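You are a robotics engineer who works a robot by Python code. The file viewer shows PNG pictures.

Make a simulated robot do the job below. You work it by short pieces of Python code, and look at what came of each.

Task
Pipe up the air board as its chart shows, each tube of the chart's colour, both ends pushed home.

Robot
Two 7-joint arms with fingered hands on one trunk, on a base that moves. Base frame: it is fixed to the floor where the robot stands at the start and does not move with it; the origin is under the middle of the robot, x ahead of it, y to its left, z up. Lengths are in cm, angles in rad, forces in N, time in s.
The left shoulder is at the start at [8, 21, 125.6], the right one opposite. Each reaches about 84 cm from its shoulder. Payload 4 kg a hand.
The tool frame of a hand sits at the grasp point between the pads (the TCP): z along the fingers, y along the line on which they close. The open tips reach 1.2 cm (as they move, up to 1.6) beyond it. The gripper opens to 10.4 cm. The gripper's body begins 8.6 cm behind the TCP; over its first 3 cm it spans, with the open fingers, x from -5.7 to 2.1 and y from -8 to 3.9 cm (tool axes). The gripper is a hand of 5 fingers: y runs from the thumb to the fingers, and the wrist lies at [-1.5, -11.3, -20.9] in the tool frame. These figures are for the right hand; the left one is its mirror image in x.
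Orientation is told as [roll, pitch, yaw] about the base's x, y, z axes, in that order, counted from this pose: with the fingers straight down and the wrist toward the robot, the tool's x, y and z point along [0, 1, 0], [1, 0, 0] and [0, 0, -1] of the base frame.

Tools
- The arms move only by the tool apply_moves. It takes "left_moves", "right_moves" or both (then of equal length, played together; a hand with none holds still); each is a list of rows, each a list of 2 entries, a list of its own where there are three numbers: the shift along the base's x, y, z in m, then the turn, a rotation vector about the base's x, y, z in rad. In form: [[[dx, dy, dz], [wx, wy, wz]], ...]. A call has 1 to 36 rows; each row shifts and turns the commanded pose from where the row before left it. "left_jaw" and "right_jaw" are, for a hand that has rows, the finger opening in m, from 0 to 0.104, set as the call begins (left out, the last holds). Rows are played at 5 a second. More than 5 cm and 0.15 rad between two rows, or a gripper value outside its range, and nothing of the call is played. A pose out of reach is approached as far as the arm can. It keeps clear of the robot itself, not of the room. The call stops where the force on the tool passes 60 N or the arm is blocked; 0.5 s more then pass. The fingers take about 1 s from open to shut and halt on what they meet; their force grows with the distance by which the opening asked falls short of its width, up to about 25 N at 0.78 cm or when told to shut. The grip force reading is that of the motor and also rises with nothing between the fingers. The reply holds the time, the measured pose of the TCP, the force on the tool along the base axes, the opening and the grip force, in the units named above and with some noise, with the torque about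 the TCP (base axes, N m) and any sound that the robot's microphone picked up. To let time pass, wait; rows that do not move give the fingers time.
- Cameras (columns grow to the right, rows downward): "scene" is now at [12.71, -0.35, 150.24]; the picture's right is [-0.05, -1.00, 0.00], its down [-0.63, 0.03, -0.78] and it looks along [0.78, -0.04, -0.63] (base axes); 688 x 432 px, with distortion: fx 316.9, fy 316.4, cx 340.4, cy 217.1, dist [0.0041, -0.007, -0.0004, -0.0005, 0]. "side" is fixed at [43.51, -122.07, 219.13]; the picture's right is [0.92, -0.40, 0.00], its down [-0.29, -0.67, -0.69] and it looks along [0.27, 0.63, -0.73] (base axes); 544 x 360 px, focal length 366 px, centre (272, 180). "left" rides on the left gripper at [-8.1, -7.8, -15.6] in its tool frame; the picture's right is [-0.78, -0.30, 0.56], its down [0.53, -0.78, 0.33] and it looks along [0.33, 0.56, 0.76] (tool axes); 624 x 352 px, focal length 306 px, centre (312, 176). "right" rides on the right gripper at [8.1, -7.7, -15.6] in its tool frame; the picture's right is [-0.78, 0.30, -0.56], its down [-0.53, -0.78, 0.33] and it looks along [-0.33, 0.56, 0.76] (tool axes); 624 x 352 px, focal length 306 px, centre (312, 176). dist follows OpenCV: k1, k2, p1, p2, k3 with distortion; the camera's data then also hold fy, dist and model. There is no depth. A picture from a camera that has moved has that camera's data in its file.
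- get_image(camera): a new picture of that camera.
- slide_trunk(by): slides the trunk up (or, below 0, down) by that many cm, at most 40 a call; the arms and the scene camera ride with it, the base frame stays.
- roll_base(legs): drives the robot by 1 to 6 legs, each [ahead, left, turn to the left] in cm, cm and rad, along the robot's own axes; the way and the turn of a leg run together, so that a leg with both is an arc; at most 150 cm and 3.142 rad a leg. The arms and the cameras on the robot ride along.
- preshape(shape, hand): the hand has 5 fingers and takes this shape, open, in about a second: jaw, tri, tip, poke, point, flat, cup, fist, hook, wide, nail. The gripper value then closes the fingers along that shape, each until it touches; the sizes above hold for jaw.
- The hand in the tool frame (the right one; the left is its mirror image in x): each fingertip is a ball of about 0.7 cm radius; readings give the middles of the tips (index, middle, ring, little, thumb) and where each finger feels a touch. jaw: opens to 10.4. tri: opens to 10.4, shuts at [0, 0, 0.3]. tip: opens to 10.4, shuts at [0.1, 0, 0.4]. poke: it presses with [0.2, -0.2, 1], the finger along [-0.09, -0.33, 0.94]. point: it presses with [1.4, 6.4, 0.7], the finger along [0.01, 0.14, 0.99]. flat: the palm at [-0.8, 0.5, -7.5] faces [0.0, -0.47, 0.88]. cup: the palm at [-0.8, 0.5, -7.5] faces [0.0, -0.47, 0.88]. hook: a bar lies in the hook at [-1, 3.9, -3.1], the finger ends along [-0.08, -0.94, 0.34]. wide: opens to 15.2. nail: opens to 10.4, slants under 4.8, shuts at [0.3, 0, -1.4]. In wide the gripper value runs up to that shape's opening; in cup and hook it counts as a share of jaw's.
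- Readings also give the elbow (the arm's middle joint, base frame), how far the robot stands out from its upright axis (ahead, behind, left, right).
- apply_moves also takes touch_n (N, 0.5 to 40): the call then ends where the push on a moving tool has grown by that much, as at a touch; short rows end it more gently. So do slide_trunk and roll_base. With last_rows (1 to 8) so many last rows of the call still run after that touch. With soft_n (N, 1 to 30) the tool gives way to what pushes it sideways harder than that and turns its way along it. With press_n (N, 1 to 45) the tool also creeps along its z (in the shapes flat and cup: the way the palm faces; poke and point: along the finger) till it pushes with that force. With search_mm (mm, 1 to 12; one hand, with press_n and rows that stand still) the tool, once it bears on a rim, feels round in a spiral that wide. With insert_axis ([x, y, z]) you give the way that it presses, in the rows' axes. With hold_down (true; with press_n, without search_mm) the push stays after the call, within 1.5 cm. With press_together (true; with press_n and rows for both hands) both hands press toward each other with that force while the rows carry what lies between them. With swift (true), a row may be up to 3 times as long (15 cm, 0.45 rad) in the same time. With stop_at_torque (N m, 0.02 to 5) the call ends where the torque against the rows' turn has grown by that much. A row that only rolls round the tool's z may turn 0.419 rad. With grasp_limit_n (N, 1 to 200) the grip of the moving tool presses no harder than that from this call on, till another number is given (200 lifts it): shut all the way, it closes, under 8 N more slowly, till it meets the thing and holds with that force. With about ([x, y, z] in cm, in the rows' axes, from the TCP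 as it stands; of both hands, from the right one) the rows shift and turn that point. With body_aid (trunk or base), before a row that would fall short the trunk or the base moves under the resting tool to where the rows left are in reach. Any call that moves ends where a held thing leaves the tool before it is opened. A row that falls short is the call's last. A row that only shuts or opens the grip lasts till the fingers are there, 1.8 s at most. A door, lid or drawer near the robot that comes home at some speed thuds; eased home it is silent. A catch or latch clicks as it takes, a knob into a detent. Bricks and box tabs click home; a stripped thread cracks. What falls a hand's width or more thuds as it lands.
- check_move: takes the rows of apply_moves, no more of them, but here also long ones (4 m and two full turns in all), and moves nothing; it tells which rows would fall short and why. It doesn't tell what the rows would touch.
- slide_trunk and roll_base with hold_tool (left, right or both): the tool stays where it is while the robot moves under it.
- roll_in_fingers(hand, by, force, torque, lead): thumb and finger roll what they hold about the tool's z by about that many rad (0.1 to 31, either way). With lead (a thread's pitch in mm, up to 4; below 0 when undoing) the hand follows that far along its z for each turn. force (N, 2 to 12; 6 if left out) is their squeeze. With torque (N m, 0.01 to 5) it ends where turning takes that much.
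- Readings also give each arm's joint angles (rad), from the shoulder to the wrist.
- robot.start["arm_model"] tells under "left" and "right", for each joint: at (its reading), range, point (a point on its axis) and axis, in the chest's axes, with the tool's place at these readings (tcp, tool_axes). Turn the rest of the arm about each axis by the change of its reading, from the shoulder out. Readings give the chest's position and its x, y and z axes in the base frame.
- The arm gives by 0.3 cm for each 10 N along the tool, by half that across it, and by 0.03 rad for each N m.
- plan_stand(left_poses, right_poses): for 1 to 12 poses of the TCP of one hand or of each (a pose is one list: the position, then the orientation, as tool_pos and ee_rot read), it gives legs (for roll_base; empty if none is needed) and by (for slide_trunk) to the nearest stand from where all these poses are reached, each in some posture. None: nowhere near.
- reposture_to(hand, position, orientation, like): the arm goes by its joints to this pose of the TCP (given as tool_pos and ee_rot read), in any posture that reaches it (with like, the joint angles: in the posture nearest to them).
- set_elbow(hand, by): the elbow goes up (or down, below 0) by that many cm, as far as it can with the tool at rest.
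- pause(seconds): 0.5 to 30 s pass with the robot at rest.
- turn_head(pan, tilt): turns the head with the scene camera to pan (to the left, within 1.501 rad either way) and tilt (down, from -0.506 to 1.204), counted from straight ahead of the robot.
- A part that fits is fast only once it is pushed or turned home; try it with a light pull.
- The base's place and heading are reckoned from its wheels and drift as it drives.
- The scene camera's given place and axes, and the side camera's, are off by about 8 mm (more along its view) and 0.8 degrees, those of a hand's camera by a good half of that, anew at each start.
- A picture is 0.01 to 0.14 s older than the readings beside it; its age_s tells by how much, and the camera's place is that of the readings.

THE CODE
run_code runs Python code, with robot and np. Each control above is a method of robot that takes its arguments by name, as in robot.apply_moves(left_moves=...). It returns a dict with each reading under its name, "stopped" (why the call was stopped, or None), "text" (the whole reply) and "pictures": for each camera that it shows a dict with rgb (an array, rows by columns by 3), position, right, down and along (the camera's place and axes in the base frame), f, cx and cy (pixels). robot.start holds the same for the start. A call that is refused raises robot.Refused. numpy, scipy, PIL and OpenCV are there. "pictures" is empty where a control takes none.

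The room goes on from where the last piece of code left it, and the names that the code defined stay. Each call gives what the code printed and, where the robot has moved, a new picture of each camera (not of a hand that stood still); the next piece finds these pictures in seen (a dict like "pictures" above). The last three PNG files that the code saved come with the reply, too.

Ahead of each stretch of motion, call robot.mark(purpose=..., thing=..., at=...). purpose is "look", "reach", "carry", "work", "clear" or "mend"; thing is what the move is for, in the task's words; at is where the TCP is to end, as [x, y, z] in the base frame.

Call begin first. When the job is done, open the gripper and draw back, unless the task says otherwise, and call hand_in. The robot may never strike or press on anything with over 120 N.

Request:
begin()

```text
The code runs in /workdir/runs/start0.
clock: 0.0
left_tool_pos: [50.88, 42.23, 135.87]
left_ee_rot: [-0.001, 0.002, 0.001]
left_force: [0.0, 0.8, 0.1]
left_wrist_torque: [0.01, -0.01, -0.03]
left_opening: 10.37
left_gripper_force: 0.2
left_shape: jaw
left_fingertips: [[-0.56, 5.8, 0.22], [1.04, 5.97, 0.38], [2.82, 6.0, 0.03], [4.29, 5.66, -1.9], [0.01, -5.9, 0.22]]
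left_joint angles: [0.887, 1.775, -0.403, 1.063, 1.012, -2.014, -0.028]
left_elbow: [26.0, 44.5, 130.02]
right_tool_pos: [39.6, -31.25, 98.04]
right_ee_rot: [-0.002, 0.001, -0.001]
right_force: [-1.2, -0.3, -2.1]
right_wrist_torque: [0.01, -0.02, 0.01]
right_opening: 10.35
right_gripper_force: 0.0
right_shape: jaw
right_fingertips: [[0.61, 5.75, 0.33], [-1.14, 5.89, 0.4], [-2.78, 5.86, 0.05], [-4.32, 5.69, -1.94], [-0.03, -5.95, 0.16]]
right_joint angles: [0.419, 0.202, 0.131, 2.185, 0.305, -1.806, -0.394]
right_elbow: [11.97, -22.4, 95.82]
trunk travel left (down, up): [-63.1, 20.9]
robot x, y, heading: [0.14, 0.12, -0.003]
stands out: [58.4, 27.0, 51.6, 37.6]
chest position: [0.25, 0.04, 125.54]
chest axes: [[1.0, 0.0, -0.0022], [0.0, 1.0, -0.0007], [0.0022, 0.0007, 1.0]]
head pan, tilt: [-0.049, 0.677]
at 0 s; pictures: scene, right, left, side
```

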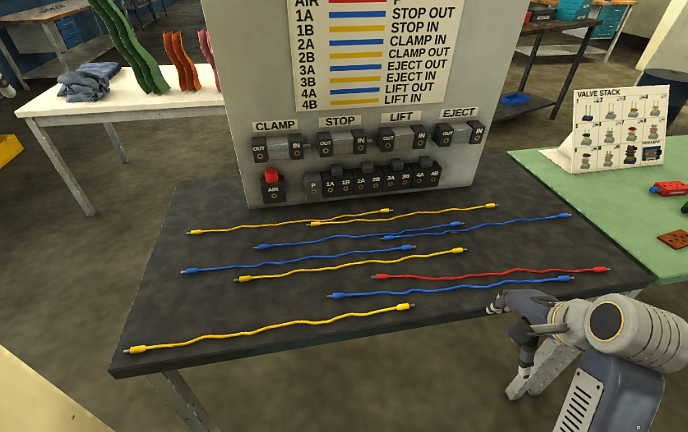

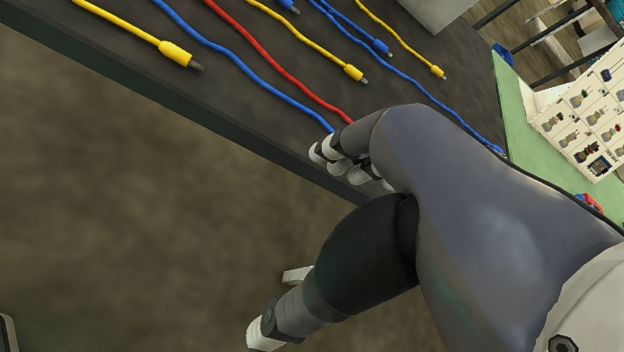

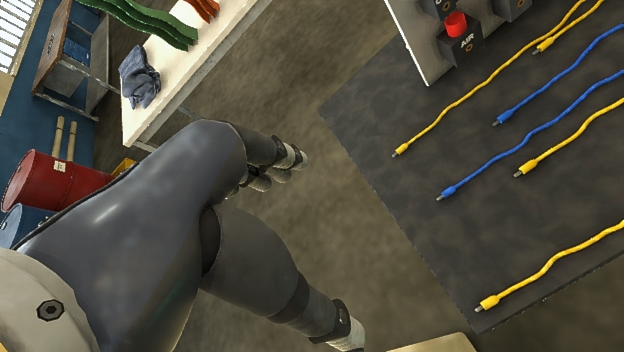

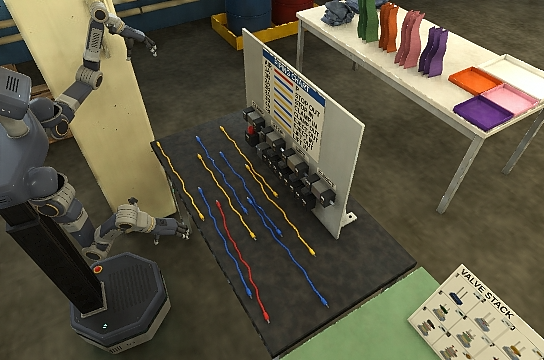

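```python
import numpy as np, cv2
from PIL import Image
print(robot.start.keys())
P=robot.start['pictures']
for k,v in P.items():
    print(k,{a:(b if a!='rgb' else b.shape) for a,b in v.items()})
def crop(im,x0,y0,x1,y1,s,name):
    a=cv2.resize(im[y0:y1,x0:x1],None,fx=s,fy=s,interpolation=cv2.INTER_CUBIC)
    Image.fromarray(a).save(name)
crop(P['scene']['rgb'],220,0,520,220,4,'a.png')
crop(P['scene']['rgb'],100,180,660,390,2.5,'b.png')
crop(P['side']['rgb'],130,10,430,360,3,'c.png')
print(robot.start['arm_model'])
```

```text
dict_keys(['stopped', 'text', 'clock', 'left_tool_pos', 'left_ee_rot', 'left_force', 'left_wrist_torque', 'left_opening', 'left_gripper_force', 'left_shape', 'left_fingertips', 'left_joint angles', 'left_elbow', 'right_tool_pos', 'right_ee_rot', 'right_force', 'right_wrist_torque', 'right_opening', 'right_gripper_force', 'right_shape', 'right_fingertips', 'right_joint angles', 'right_elbow', 'trunk travel left (down, up)', 'robot x, y, heading', 'stands out', 'chest position', 'chest axes', 'head pan, tilt', 'pictures', 'arm_model'])
scene {'position': array([ 12.71,  -0.35, 150.24]), 'right': array([-4.810e-02, -9.988e-01,  8.000e-04]), 'down': array([-0.628 ,  0.0296, -0.7776]), 'along': array([ 0.7767, -0.0379, -0.6287]), 'f': 316.9, 'cx': 340.4, 'cy': 217.1, 'fy': 316.4, 'dist': array([ 0.0041, -0.007 , -0.0004, -0.0005,  0.    ]), 'model': 'radial', 'age_s': 0.026, 'rgb': (432, 688, 3)}
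right {'position': array([ 31.7 , -23.29, 113.73]), 'right': array([ 0.2943, -0.7762,  0.5575]), 'down': array([-0.7772, -0.5339, -0.333 ]), 'along': array([ 0.5561, -0.3353, -0.7604]), 'f': 305.9, 'cx': 312.0, 'cy': 176.0, 'age_s': 0.035, 'rgb': (352, 624, 3)}
left {'position': array([ 43.07,  34.08, 151.63]), 'right': array([-0.2977, -0.7762, -0.5557]), 'down': array([-0.7767,  0.5355, -0.332 ]), 'along': array([ 0.5552,  0.3327, -0.7622]), 'f': 305.9, 'cx': 312.0, 'cy': 176.0, 'age_s': 0.024, 'rgb': (352, 624, 3)}
side {'position': array([  43.51, -122.07,  219.13]), 'right': array([ 0.9172, -0.3984,  0.    ]), 'down': array([-0.2895, -0.6664, -0.6871]), 'along': array([ 0.2737,  0.6302, -0.7265]), 'f': 365.6, 'cx': 272.0, 'cy': 180.0, 'age_s': 0.031, 'rgb': (360, 544, 3)}
{'left': {'at': [0.88715, 1.77587, -0.403, 1.0636, 1.01281, -2.01324, -0.02793], 'range': [[-1.8675, 1.8675], [-1.15192, 2.16421], [-2.56563, 2.56563], [0.03491, 2.56563], [-2.86234, 2.86234], [-2.00713, 2.00713], [-3.00197, 3.00197]], 'point': [[7.71, 20.91, 7.04], [7.72, 20.91, 0.04], [13.29, 27.74, 1.89], [25.9, 44.47, 4.4], [29.42, 43.0, 13.44], [38.82, 43.5, 31.53], [43.05, 43.5, 25.96]], 'axis': [[-0.0022, -0.0007, 1.0], [0.7753, -0.6316, 0.0013], [-0.618, -0.7589, -0.2055], [0.7644, -0.5189, -0.3827], [-0.4608, -0.0246, -0.8872], [0.0223, -0.9996, 0.0162], [-0.6045, -0.0006, 0.7966]], 'slides': [False, False, False, False, False, False, False], 'tcp': [50.23, 42.01, 10.65], 'tool_axes': [[-0.0001, 1.0, 0.0007], [1.0, 0.0001, 0.0033], [0.0033, 0.0007, -1.0]]}, 'right': {'at': [0.4194, 0.20281, 0.1316, 2.18515, 0.30561, -1.80711, -0.39462], 'range': [[-1.8675, 1.8675], [-1.15192, 2.16421], [-2.56563, 2.56563], [0.03491, 2.56563], [-2.86234, 2.86234], [-2.00713, 2.00713], [-3.00197, 3.00197]], 'point':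 [[7.71, -21.09, 7.01], [7.72, -21.09, 0.01], [9.4, -21.82, -8.8], [11.64, -22.49, -29.76], [15.88, -25.36, -21.4], [27.58, -33.0, -6.53], [31.81, -32.99, -12.11]], 'axis': [[0.0022, 0.0007, -1.0], [-0.4072, -0.9134, -0.0015], [0.186, -0.0813, -0.9792], [-0.521, -0.8531, -0.0282], [0.5735, -0.3743, 0.7287], [-0.3066, -0.9229, -0.2327], [0.6044, 0.0001, -0.7967]], 'slides': [False, False, False, False, False, False, False], 'tcp': [38.99, -31.49, -27.42], 'tool_axes': [[0.0004, 1.0, 0.0004], [1.0, -0.0004, 0.0032], [0.0032, 0.0004, -1.0]]}}
at 0 s; pictures: a.png, b.png, c.png
```

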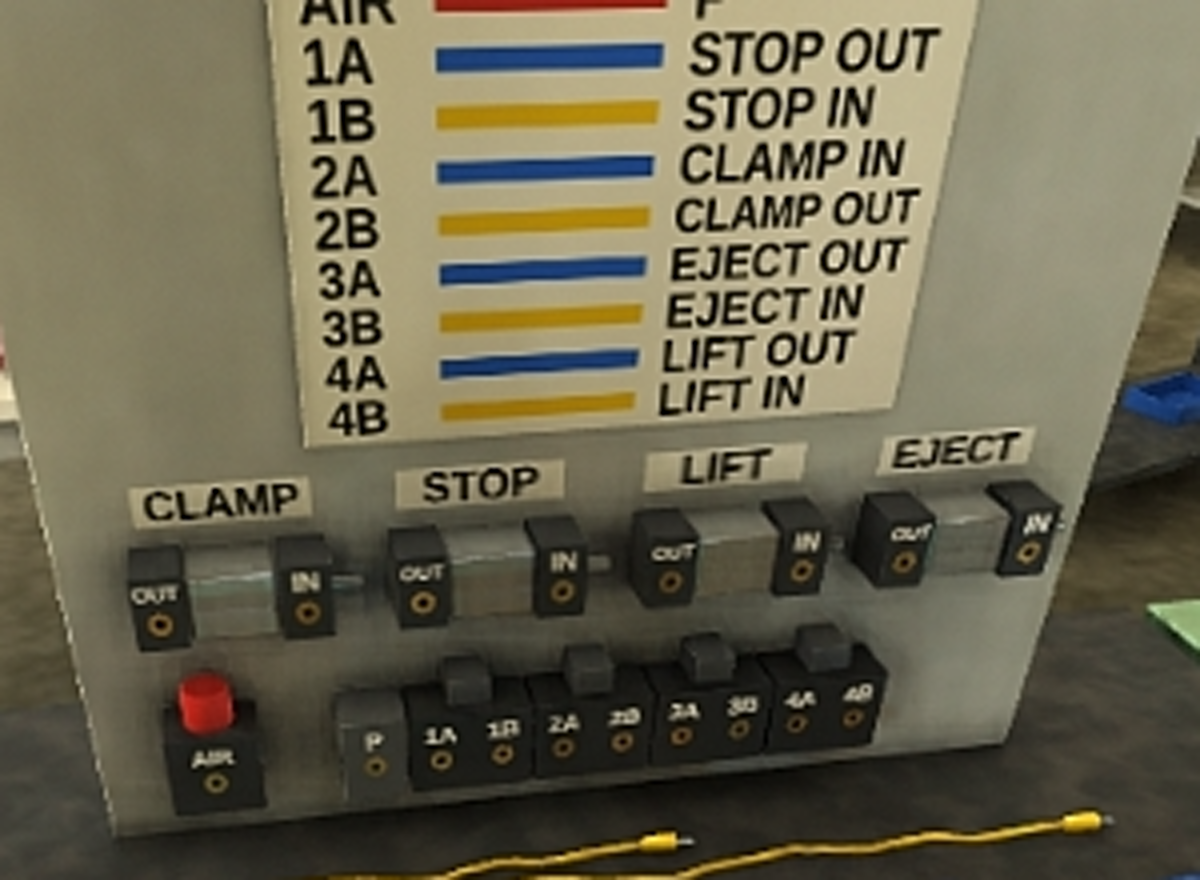

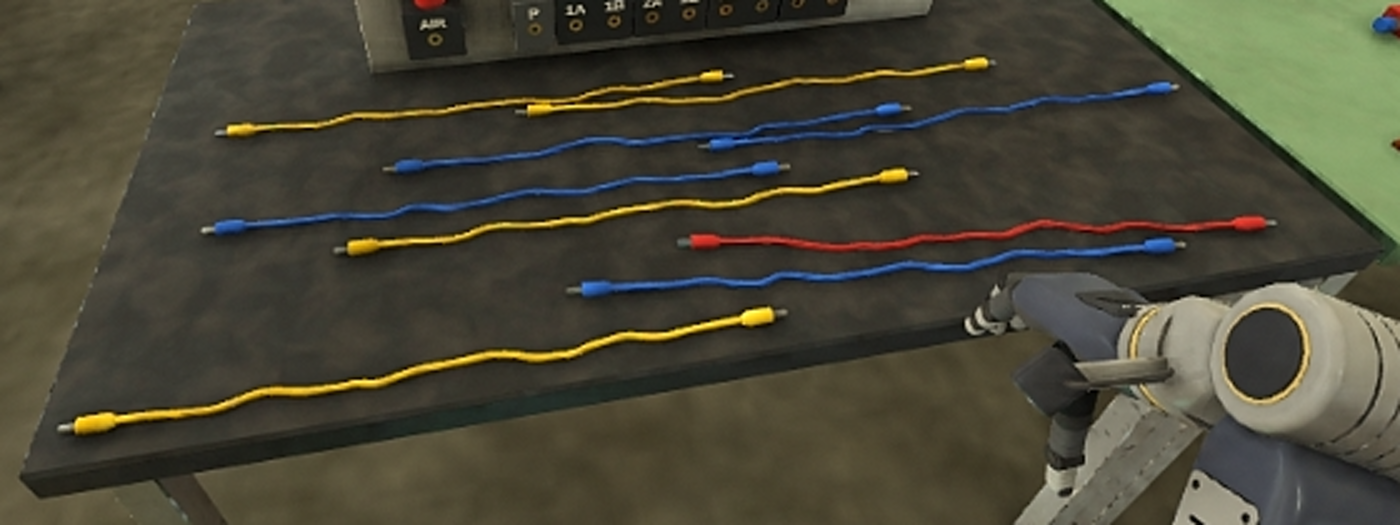

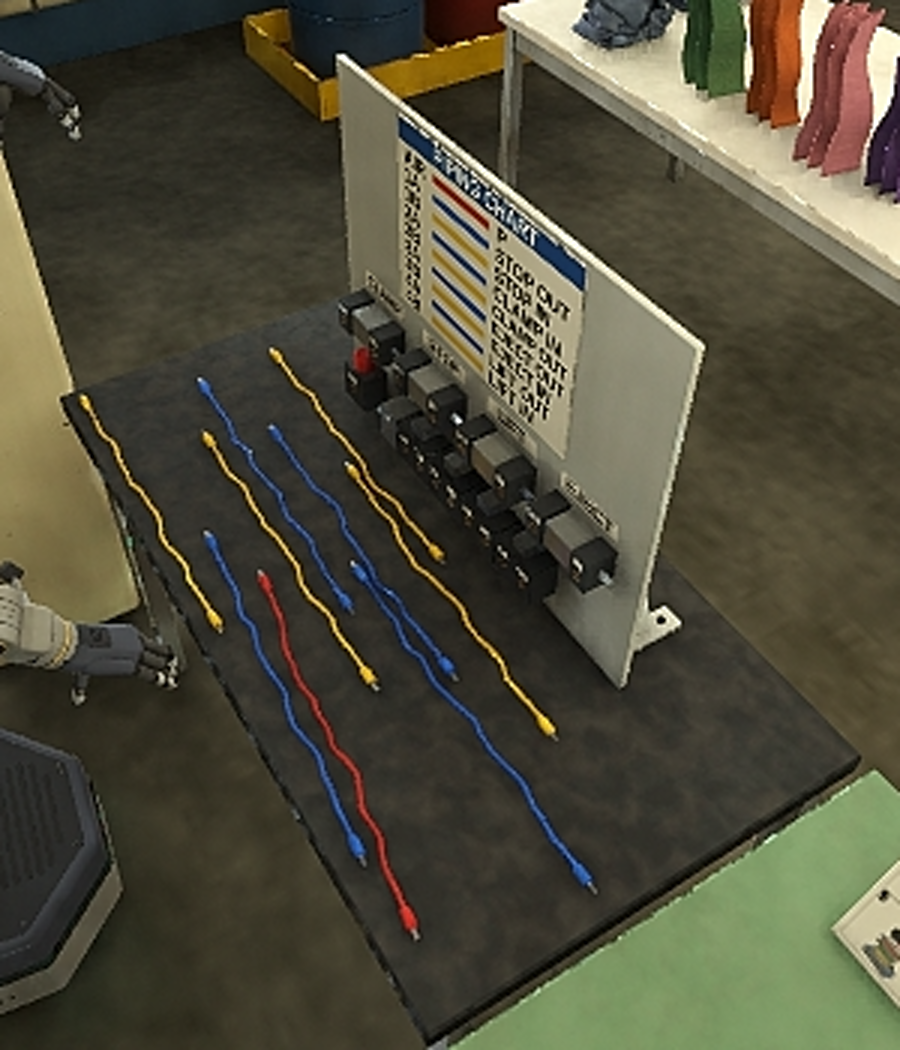

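```python
import time
def grab(cam,n=6):
    ims=[];d=None
    for i in range(n):
        r=robot.get_image(camera=cam)
        d=r['pictures'][cam]; ims.append(d['rgb'].astype(np.float32))
    d=dict(d); d['rgb']=np.clip(np.mean(ims,0),0,255).astype(np.uint8); d['reading']={k:v for k,v in r.items() if k not in('pictures',)}
    return d
t=time.time()
S0={c:grab(c) for c in ['scene','side','left','right']}
print(time.time()-t)
print(S0['scene']['reading'])
for c in S0: print(c,S0[c]['position'],S0[c]['along'])
def gcrop(im,x0,y0,x1,y1,s,name,step=10,gain=1.0,marks=None):
    x0=max(0,int(x0));y0=max(0,int(y0));x1=min(im.shape[1],int(x1));y1=min(im.shape[0],int(y1))
    a=cv2.resize(im[y0:y1,x0:x1],None,fx=s,fy=s,interpolation=cv2.INTER_CUBIC)
    if gain!=1.0: a=np.clip(255*(a/255.)**(1/gain),0,255).astype(np.uint8)
    a=np.ascontiguousarray(a)
    if step:
        for x in range((x0//step+1)*step,x1,step):
            X=int((x-x0+0.5)*s); cv2.line(a,(X,0),(X,8),(0,255,0),1); cv2.putText(a,str(x),(X-12,20),cv2.FONT_HERSHEY_SIMPLEX,0.38,(0,255,0),1)
        for y in range((y0//step+1)*step,y1,step):
            Y=int((y-y0+0.5)*s); cv2.line(a,(0,Y),(8,Y),(0,255,0),1); cv2.putText(a,str(y),(10,Y+4),cv2.FONT_HERSHEY_SIMPLEX,0.38,(0,255,0),1)
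    if marks is not None:
        for m in marks:
            X=int(round((m[0]-x0+0.5)*s-0.5));Y=int(round((m[1]-y0+0.5)*s-0.5))
            cv2.drawMarker(a,(X,Y),(255,0,255),cv2.MARKER_CROSS,9,1)
    if name: Image.fromarray(a).save(name)
    return a
gcrop(S0['scene']['rgb'],240,100,500,220,6,'a.png',gain=1.4)
gcrop(S0['left']['rgb'],312,0,624,352,3.5,'b.png',step=20,gain=1.2)
gcrop(S0['right']['rgb'],60,0,520,180,3.5,'c.png',step=20,gain=1.2)
```

```text
14.673596143722534
{'stopped': None, 'text': 'taken', 'taken': ''}
scene [ 12.71  -0.35 150.24] [ 0.7767 -0.0379 -0.6287]
side [  43.51 -122.07  219.13] [ 0.2737  0.6302 -0.7265]
left [ 43.07  34.08 151.63] [ 0.5552  0.3327 -0.7622]
right [ 31.7  -23.29 113.73] [ 0.5561 -0.3353 -0.7604]
at 0 s; pictures: a.png, b.png, c.png
```

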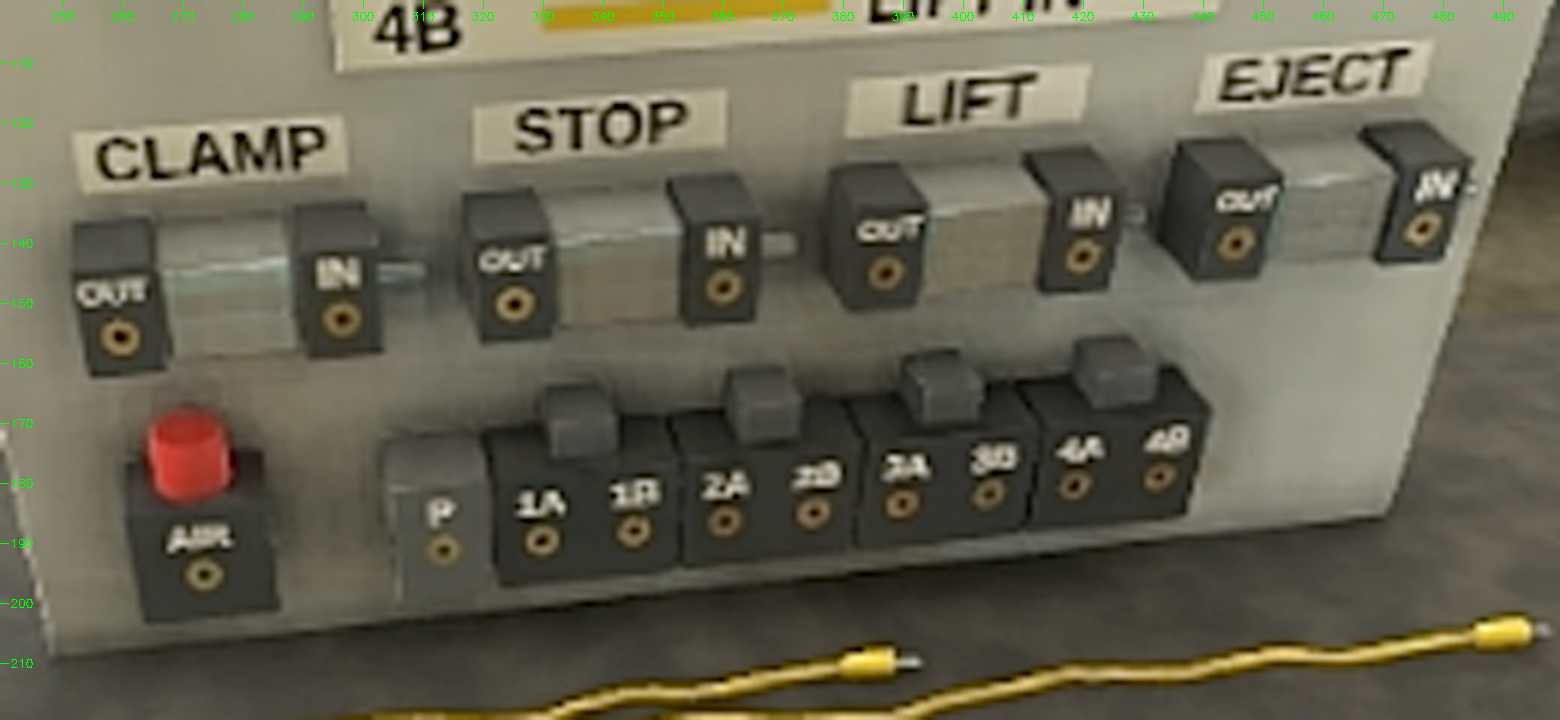

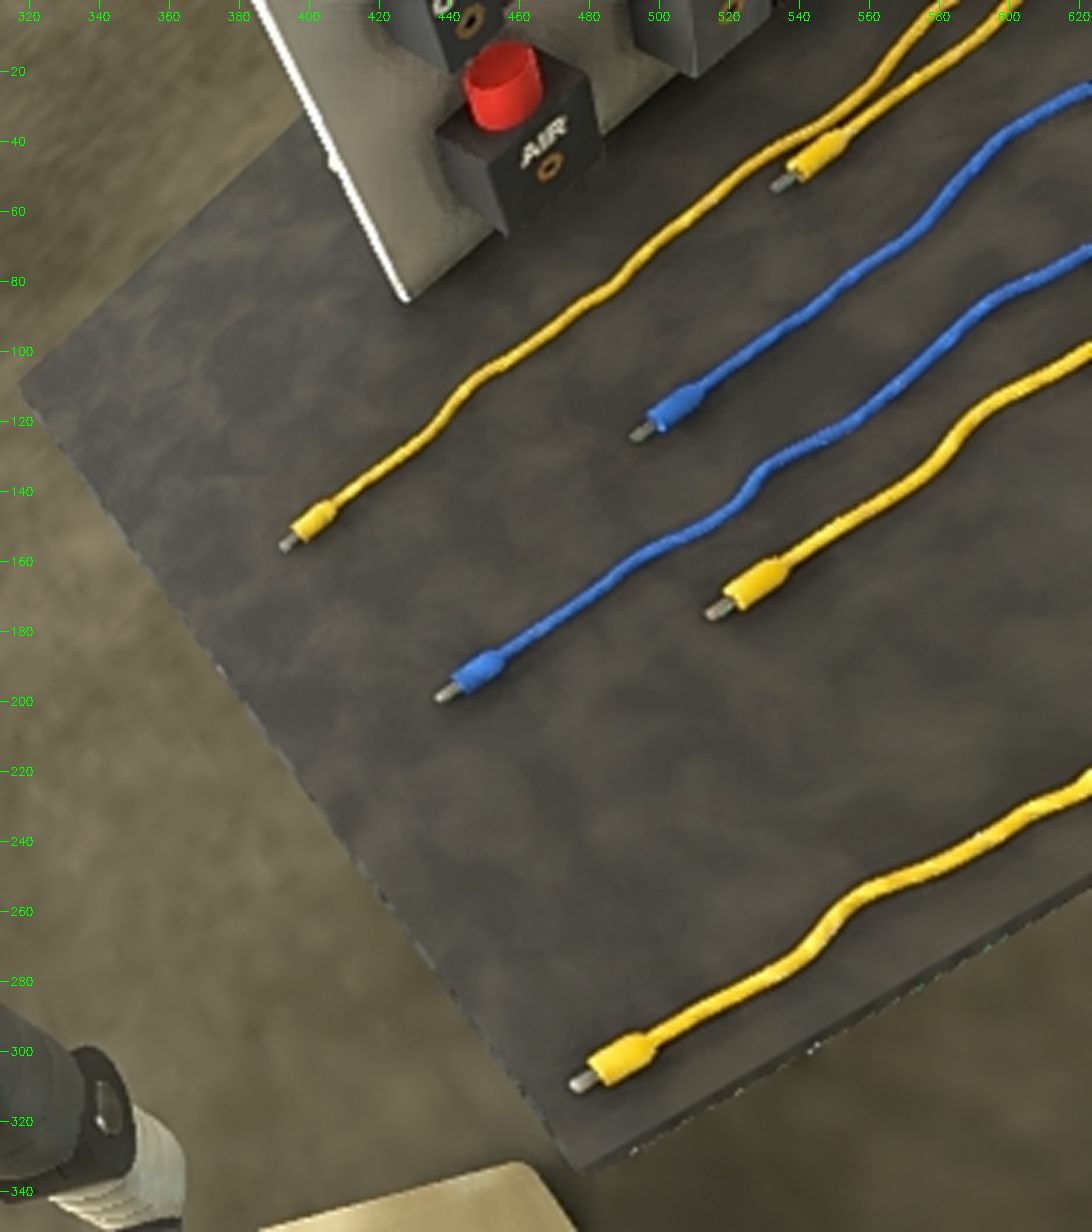

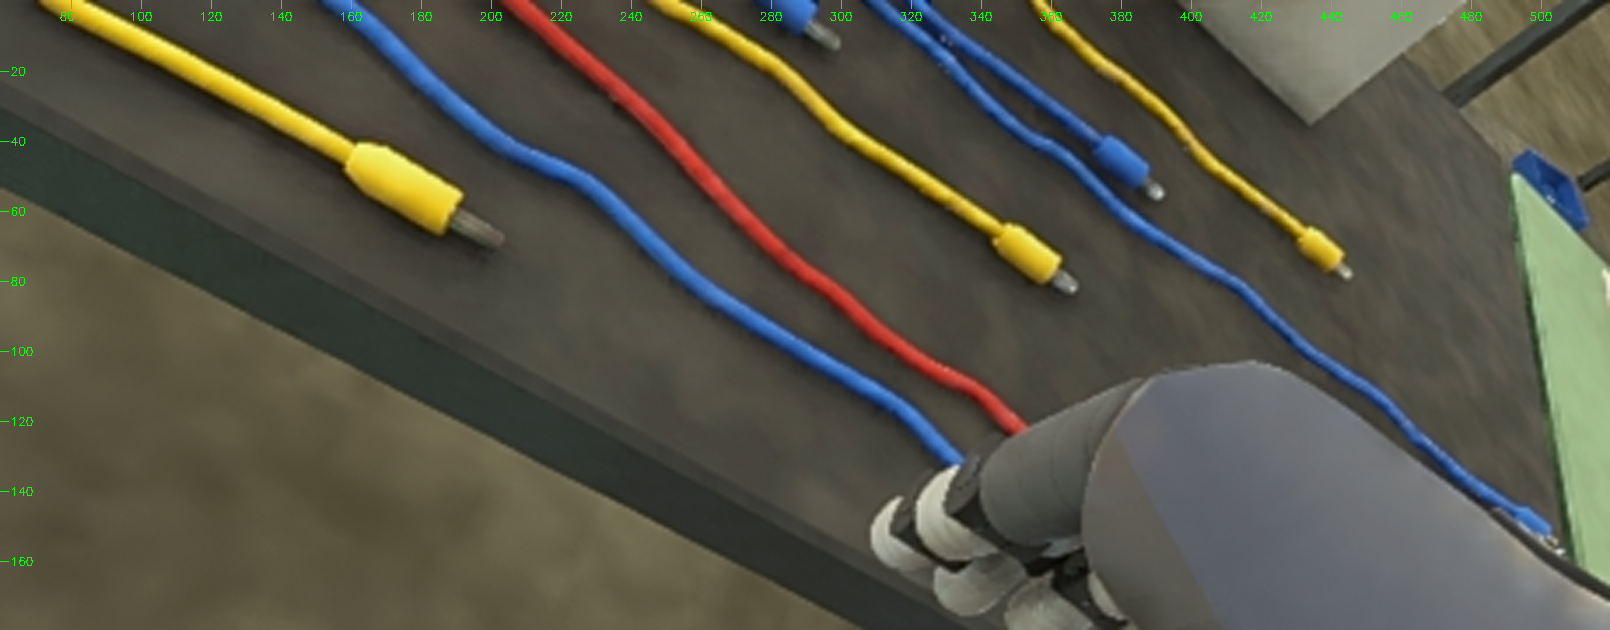

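```python
from scipy.spatial.transform import Rotation as Rot
from scipy.optimize import least_squares
np.set_printoptions(precision=3,suppress=True,linewidth=160)
def camR(c): return np.array([c['right'],c['down'],c['along']],float)
def proj(c,X):
    X=np.atleast_2d(np.array(X,float)); q=(X-c['position'])@camR(c).T
    x=q[:,0]/q[:,2];y=q[:,1]/q[:,2]
    if 'dist' in c:
        k1,k2,p1,p2,k3=c['dist'];r2=x*x+y*y;k=1+k1*r2+k2*r2*r2+k3*r2**3
        x,y=x*k+2*p1*x*y+p2*(r2+2*x*x),y*k+p1*(r2+2*y*y)+2*p2*x*y
    return np.stack([c['f']*x+c['cx'],c.get('fy',c['f'])*y+c['cy']],1)
def ray(c,uv):
    x=(uv[0]-c['cx'])/c['f'];y=(uv[1]-c['cy'])/c.get('fy',c['f'])
    if 'dist' in c:
        K=np.array([[c['f'],0,c['cx']],[0,c.get('fy',c['f']),c['cy']],[0,0,1]])
        x,y=cv2.undistortPoints(np.array([[uv]],float),K,np.array(c['dist'],float))[0,0]
    d=camR(c).T@np.array([x,y,1.]);return d/np.linalg.norm(d)
def hit(c,uv,p0,n):
    d=ray(c,uv);n=np.array(n,float);t=(np.array(p0,float)-c['position'])@n/(d@n);return c['position']+t*d
def tri(obs):
    A=np.zeros((3,3));b=np.zeros(3)
    for c,uv in obs:
        d=ray(c,uv);M=np.eye(3)-np.outer(d,d);A+=M;b+=M@c['position']
    return np.linalg.solve(A,b)
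sc={'Y1L':(195,232),'Y1R':(384,210),'Y2L':(315,223),'Y2R':(490,205.5),'B1L':(262,246),'B1R':(456,223),'B2L':(389,237.5),'B2R':(563,215),'B3L':(191,271),'B3R':(406,247.5),'Y3L':(245,278.5),'Y3R':(457,250),'RL':(382,276.5),'RR':(599,269),'B4L':(338,295),'B4R':(563,278),'Y4L':(138,349),'Y4R':(403,306.5)}
sd={'Y1L':(276,356),'Y1R':(435,552),'Y2L':(353,473),'Y2R':(545,724),'B1L':(276,435),'B1R':(447,665),'B2L':(359,572),'B2R':(583,877),'B3L':(205,388),'B3R':(344,601),'Y3L':(209,441),'Y3R':(369,676),'RL':(264,581),'RR':(409,918),'B4L':(211,543),'B4R':(357,847),'Y4L':(86,403),'Y4R':(216,620)}
sd={k:(130+v[0]/3-0.33,10+v[1]/3-0.33) for k,v in sd.items()}
lf={'Y1L':(314,519),'Y2L':(818,153),'B1L':(676,405),'B3L':(478,671),'Y3L':(756,582),'Y4L':(622,1059)}
lf={k:(312+v[0]/3.5-0.36,v[1]/3.5-0.36) for k,v in lf.items()}
rt={'Y4R':(404,188),'Y3R':(1028,253),'B1R':(1122,161),'Y2R':(1321,249)}
rt={k:(60+v[0]/3.5-0.36,v[1]/3.5-0.36) for k,v in rt.items()}
def sheet(im,pts,name,r=14,s=8,cols=6):
    tiles=[]
    for k,p in pts.items():
        x0=int(round(p[0]))-r;y0=int(round(p[1]))-r
        pad=cv2.copyMakeBorder(im,60,60,60,60,cv2.BORDER_CONSTANT)
        a=np.ascontiguousarray(cv2.resize(pad[y0+60:y0+60+2*r,x0+60:x0+60+2*r],None,fx=s,fy=s,interpolation=cv2.INTER_CUBIC))
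        cv2.drawMarker(a,(int(round((p[0]-x0+.5)*s-.5)),int(round((p[1]-y0+.5)*s-.5))),(255,0,255),cv2.MARKER_CROSS,9,1)
        cv2.putText(a,str(k),(3,14),cv2.FONT_HERSHEY_SIMPLEX,0.5,(0,255,0),1)
        tiles.append(a)
    while len(tiles)%cols: tiles.append(np.zeros_like(tiles[0]))
    Image.fromarray(np.vstack([np.hstack(tiles[i:i+cols]) for i in range(0,len(tiles),cols)])).save(name)
sheet(S0['scene']['rgb'],sc,'a.png');sheet(S0['side']['rgb'],sd,'b.png')
for k in sc:
    o=[(S0['scene'],sc[k]),(S0['side'],sd[k])]
    s=str(tri(o))
    if k in lf: s+=' L'+str(tri([o[0],(S0['left'],lf[k])]))+str(tri([o[1],(S0['left'],lf[k])]))
    if k in rt: s+=' R'+str(tri([o[0],(S0['right'],rt[k])]))+str(tri([o[1],(S0['right'],rt[k])]))
    print(k,s)
```

```text
Y1L [82.123 37.656 90.138] L[80.34  37.458 90.989][81.666 38.242 89.114]
Y1R [ 90.222 -17.945  89.495]
Y2L [84.576  3.492 89.773] L[83.288  4.178 90.095][84.197  4.183 88.286]
Y2R [ 91.651 -52.518  88.956] R[ 97.934 -56.277  84.422][ 91.464 -52.531  87.663]
B1L [75.656 17.768 89.644] L[74.258 18.128 90.457][75.163 18.277 88.501]
B1R [ 83.109 -38.41   89.391] R[ 88.382 -40.515  84.733][ 83.084 -37.993  87.538]
B2L [ 77.624 -17.297  89.617]
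B2R [ 86.072 -73.727  88.444]
B3L [67.509 34.263 89.927] L[66.551 34.447 90.308][67.092 35.018 88.991]
B3R [ 73.655 -21.39   89.268]
Y3L [64.362 20.328 89.947] L[63.807 20.907 89.76 ][64.001 21.338 88.734]
Y3R [ 72.342 -35.266  88.816] R[ 77.132 -37.347  83.934][ 72.041 -35.039  87.348]
RL [ 63.613 -13.196  89.619]
RR [ 64.092 -69.938  88.349]
B4L [58.42  -2.193 89.584]
B4R [ 61.602 -58.801  88.379]
Y4L [46.851 37.945 90.535] L[46.717 38.837 89.932][46.554 39.373 89.341]
Y4R [ 54.995 -16.86   88.913] R[ 54.854 -16.657  87.783][ 54.665 -15.999  86.9  ]
at 0 s; pictures: a.png, b.png
```

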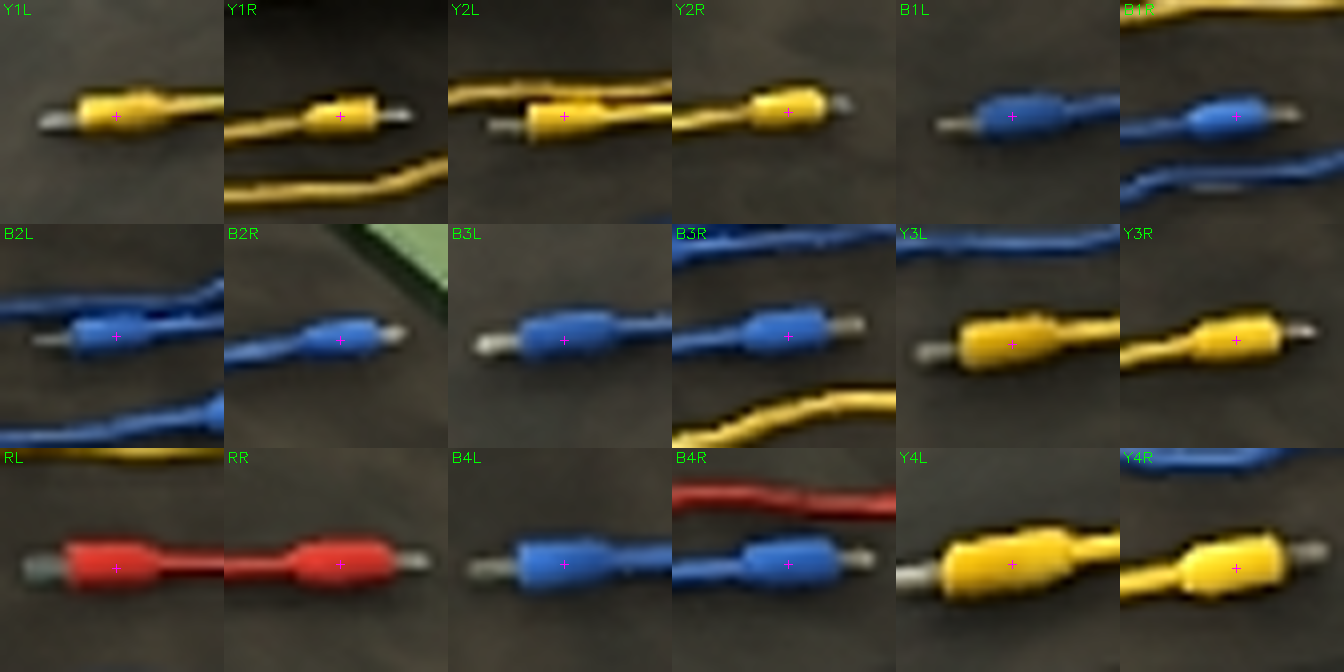

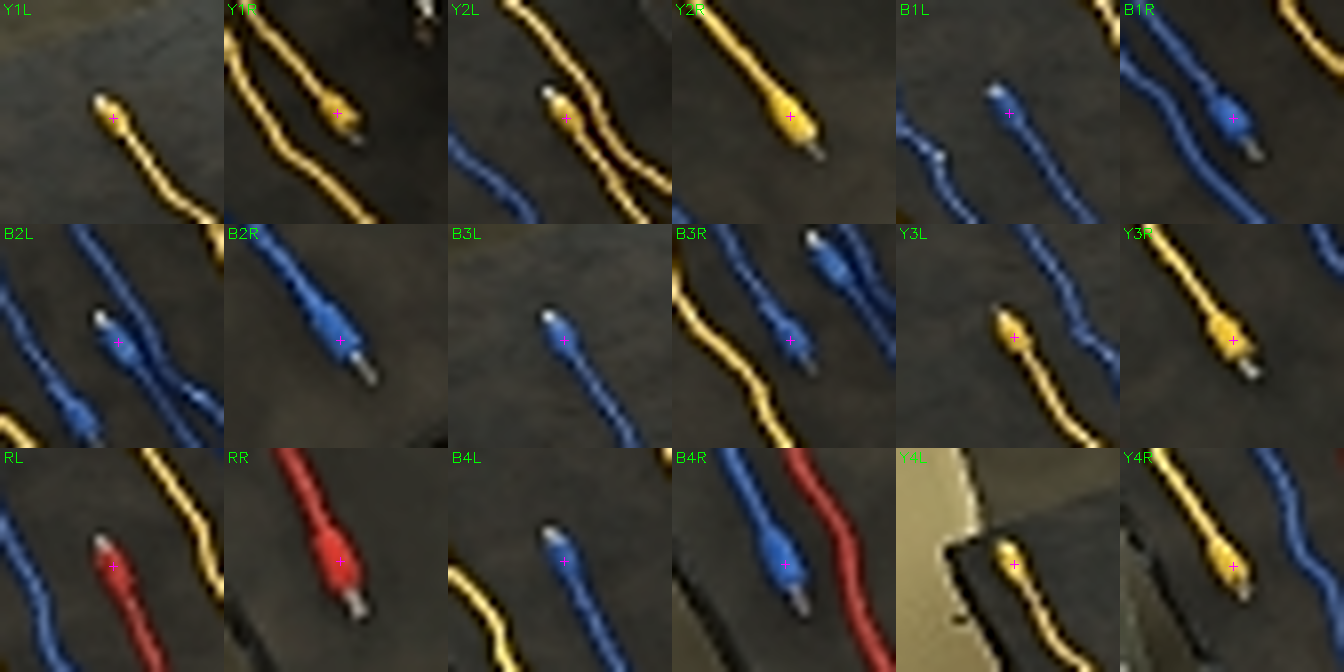

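```python
gcrop(S0['side']['rgb'],230,90,360,250,8,'a.png',gain=1.5)
gcrop(S0['side']['rgb'],0,0,230,360,4,'b.png',step=20,gain=1.3)
gcrop(S0['scene']['rgb'],470,270,688,432,6,'c.png',gain=1.3)
```

```text
at 0 s; pictures: a.png, b.png, c.png
```

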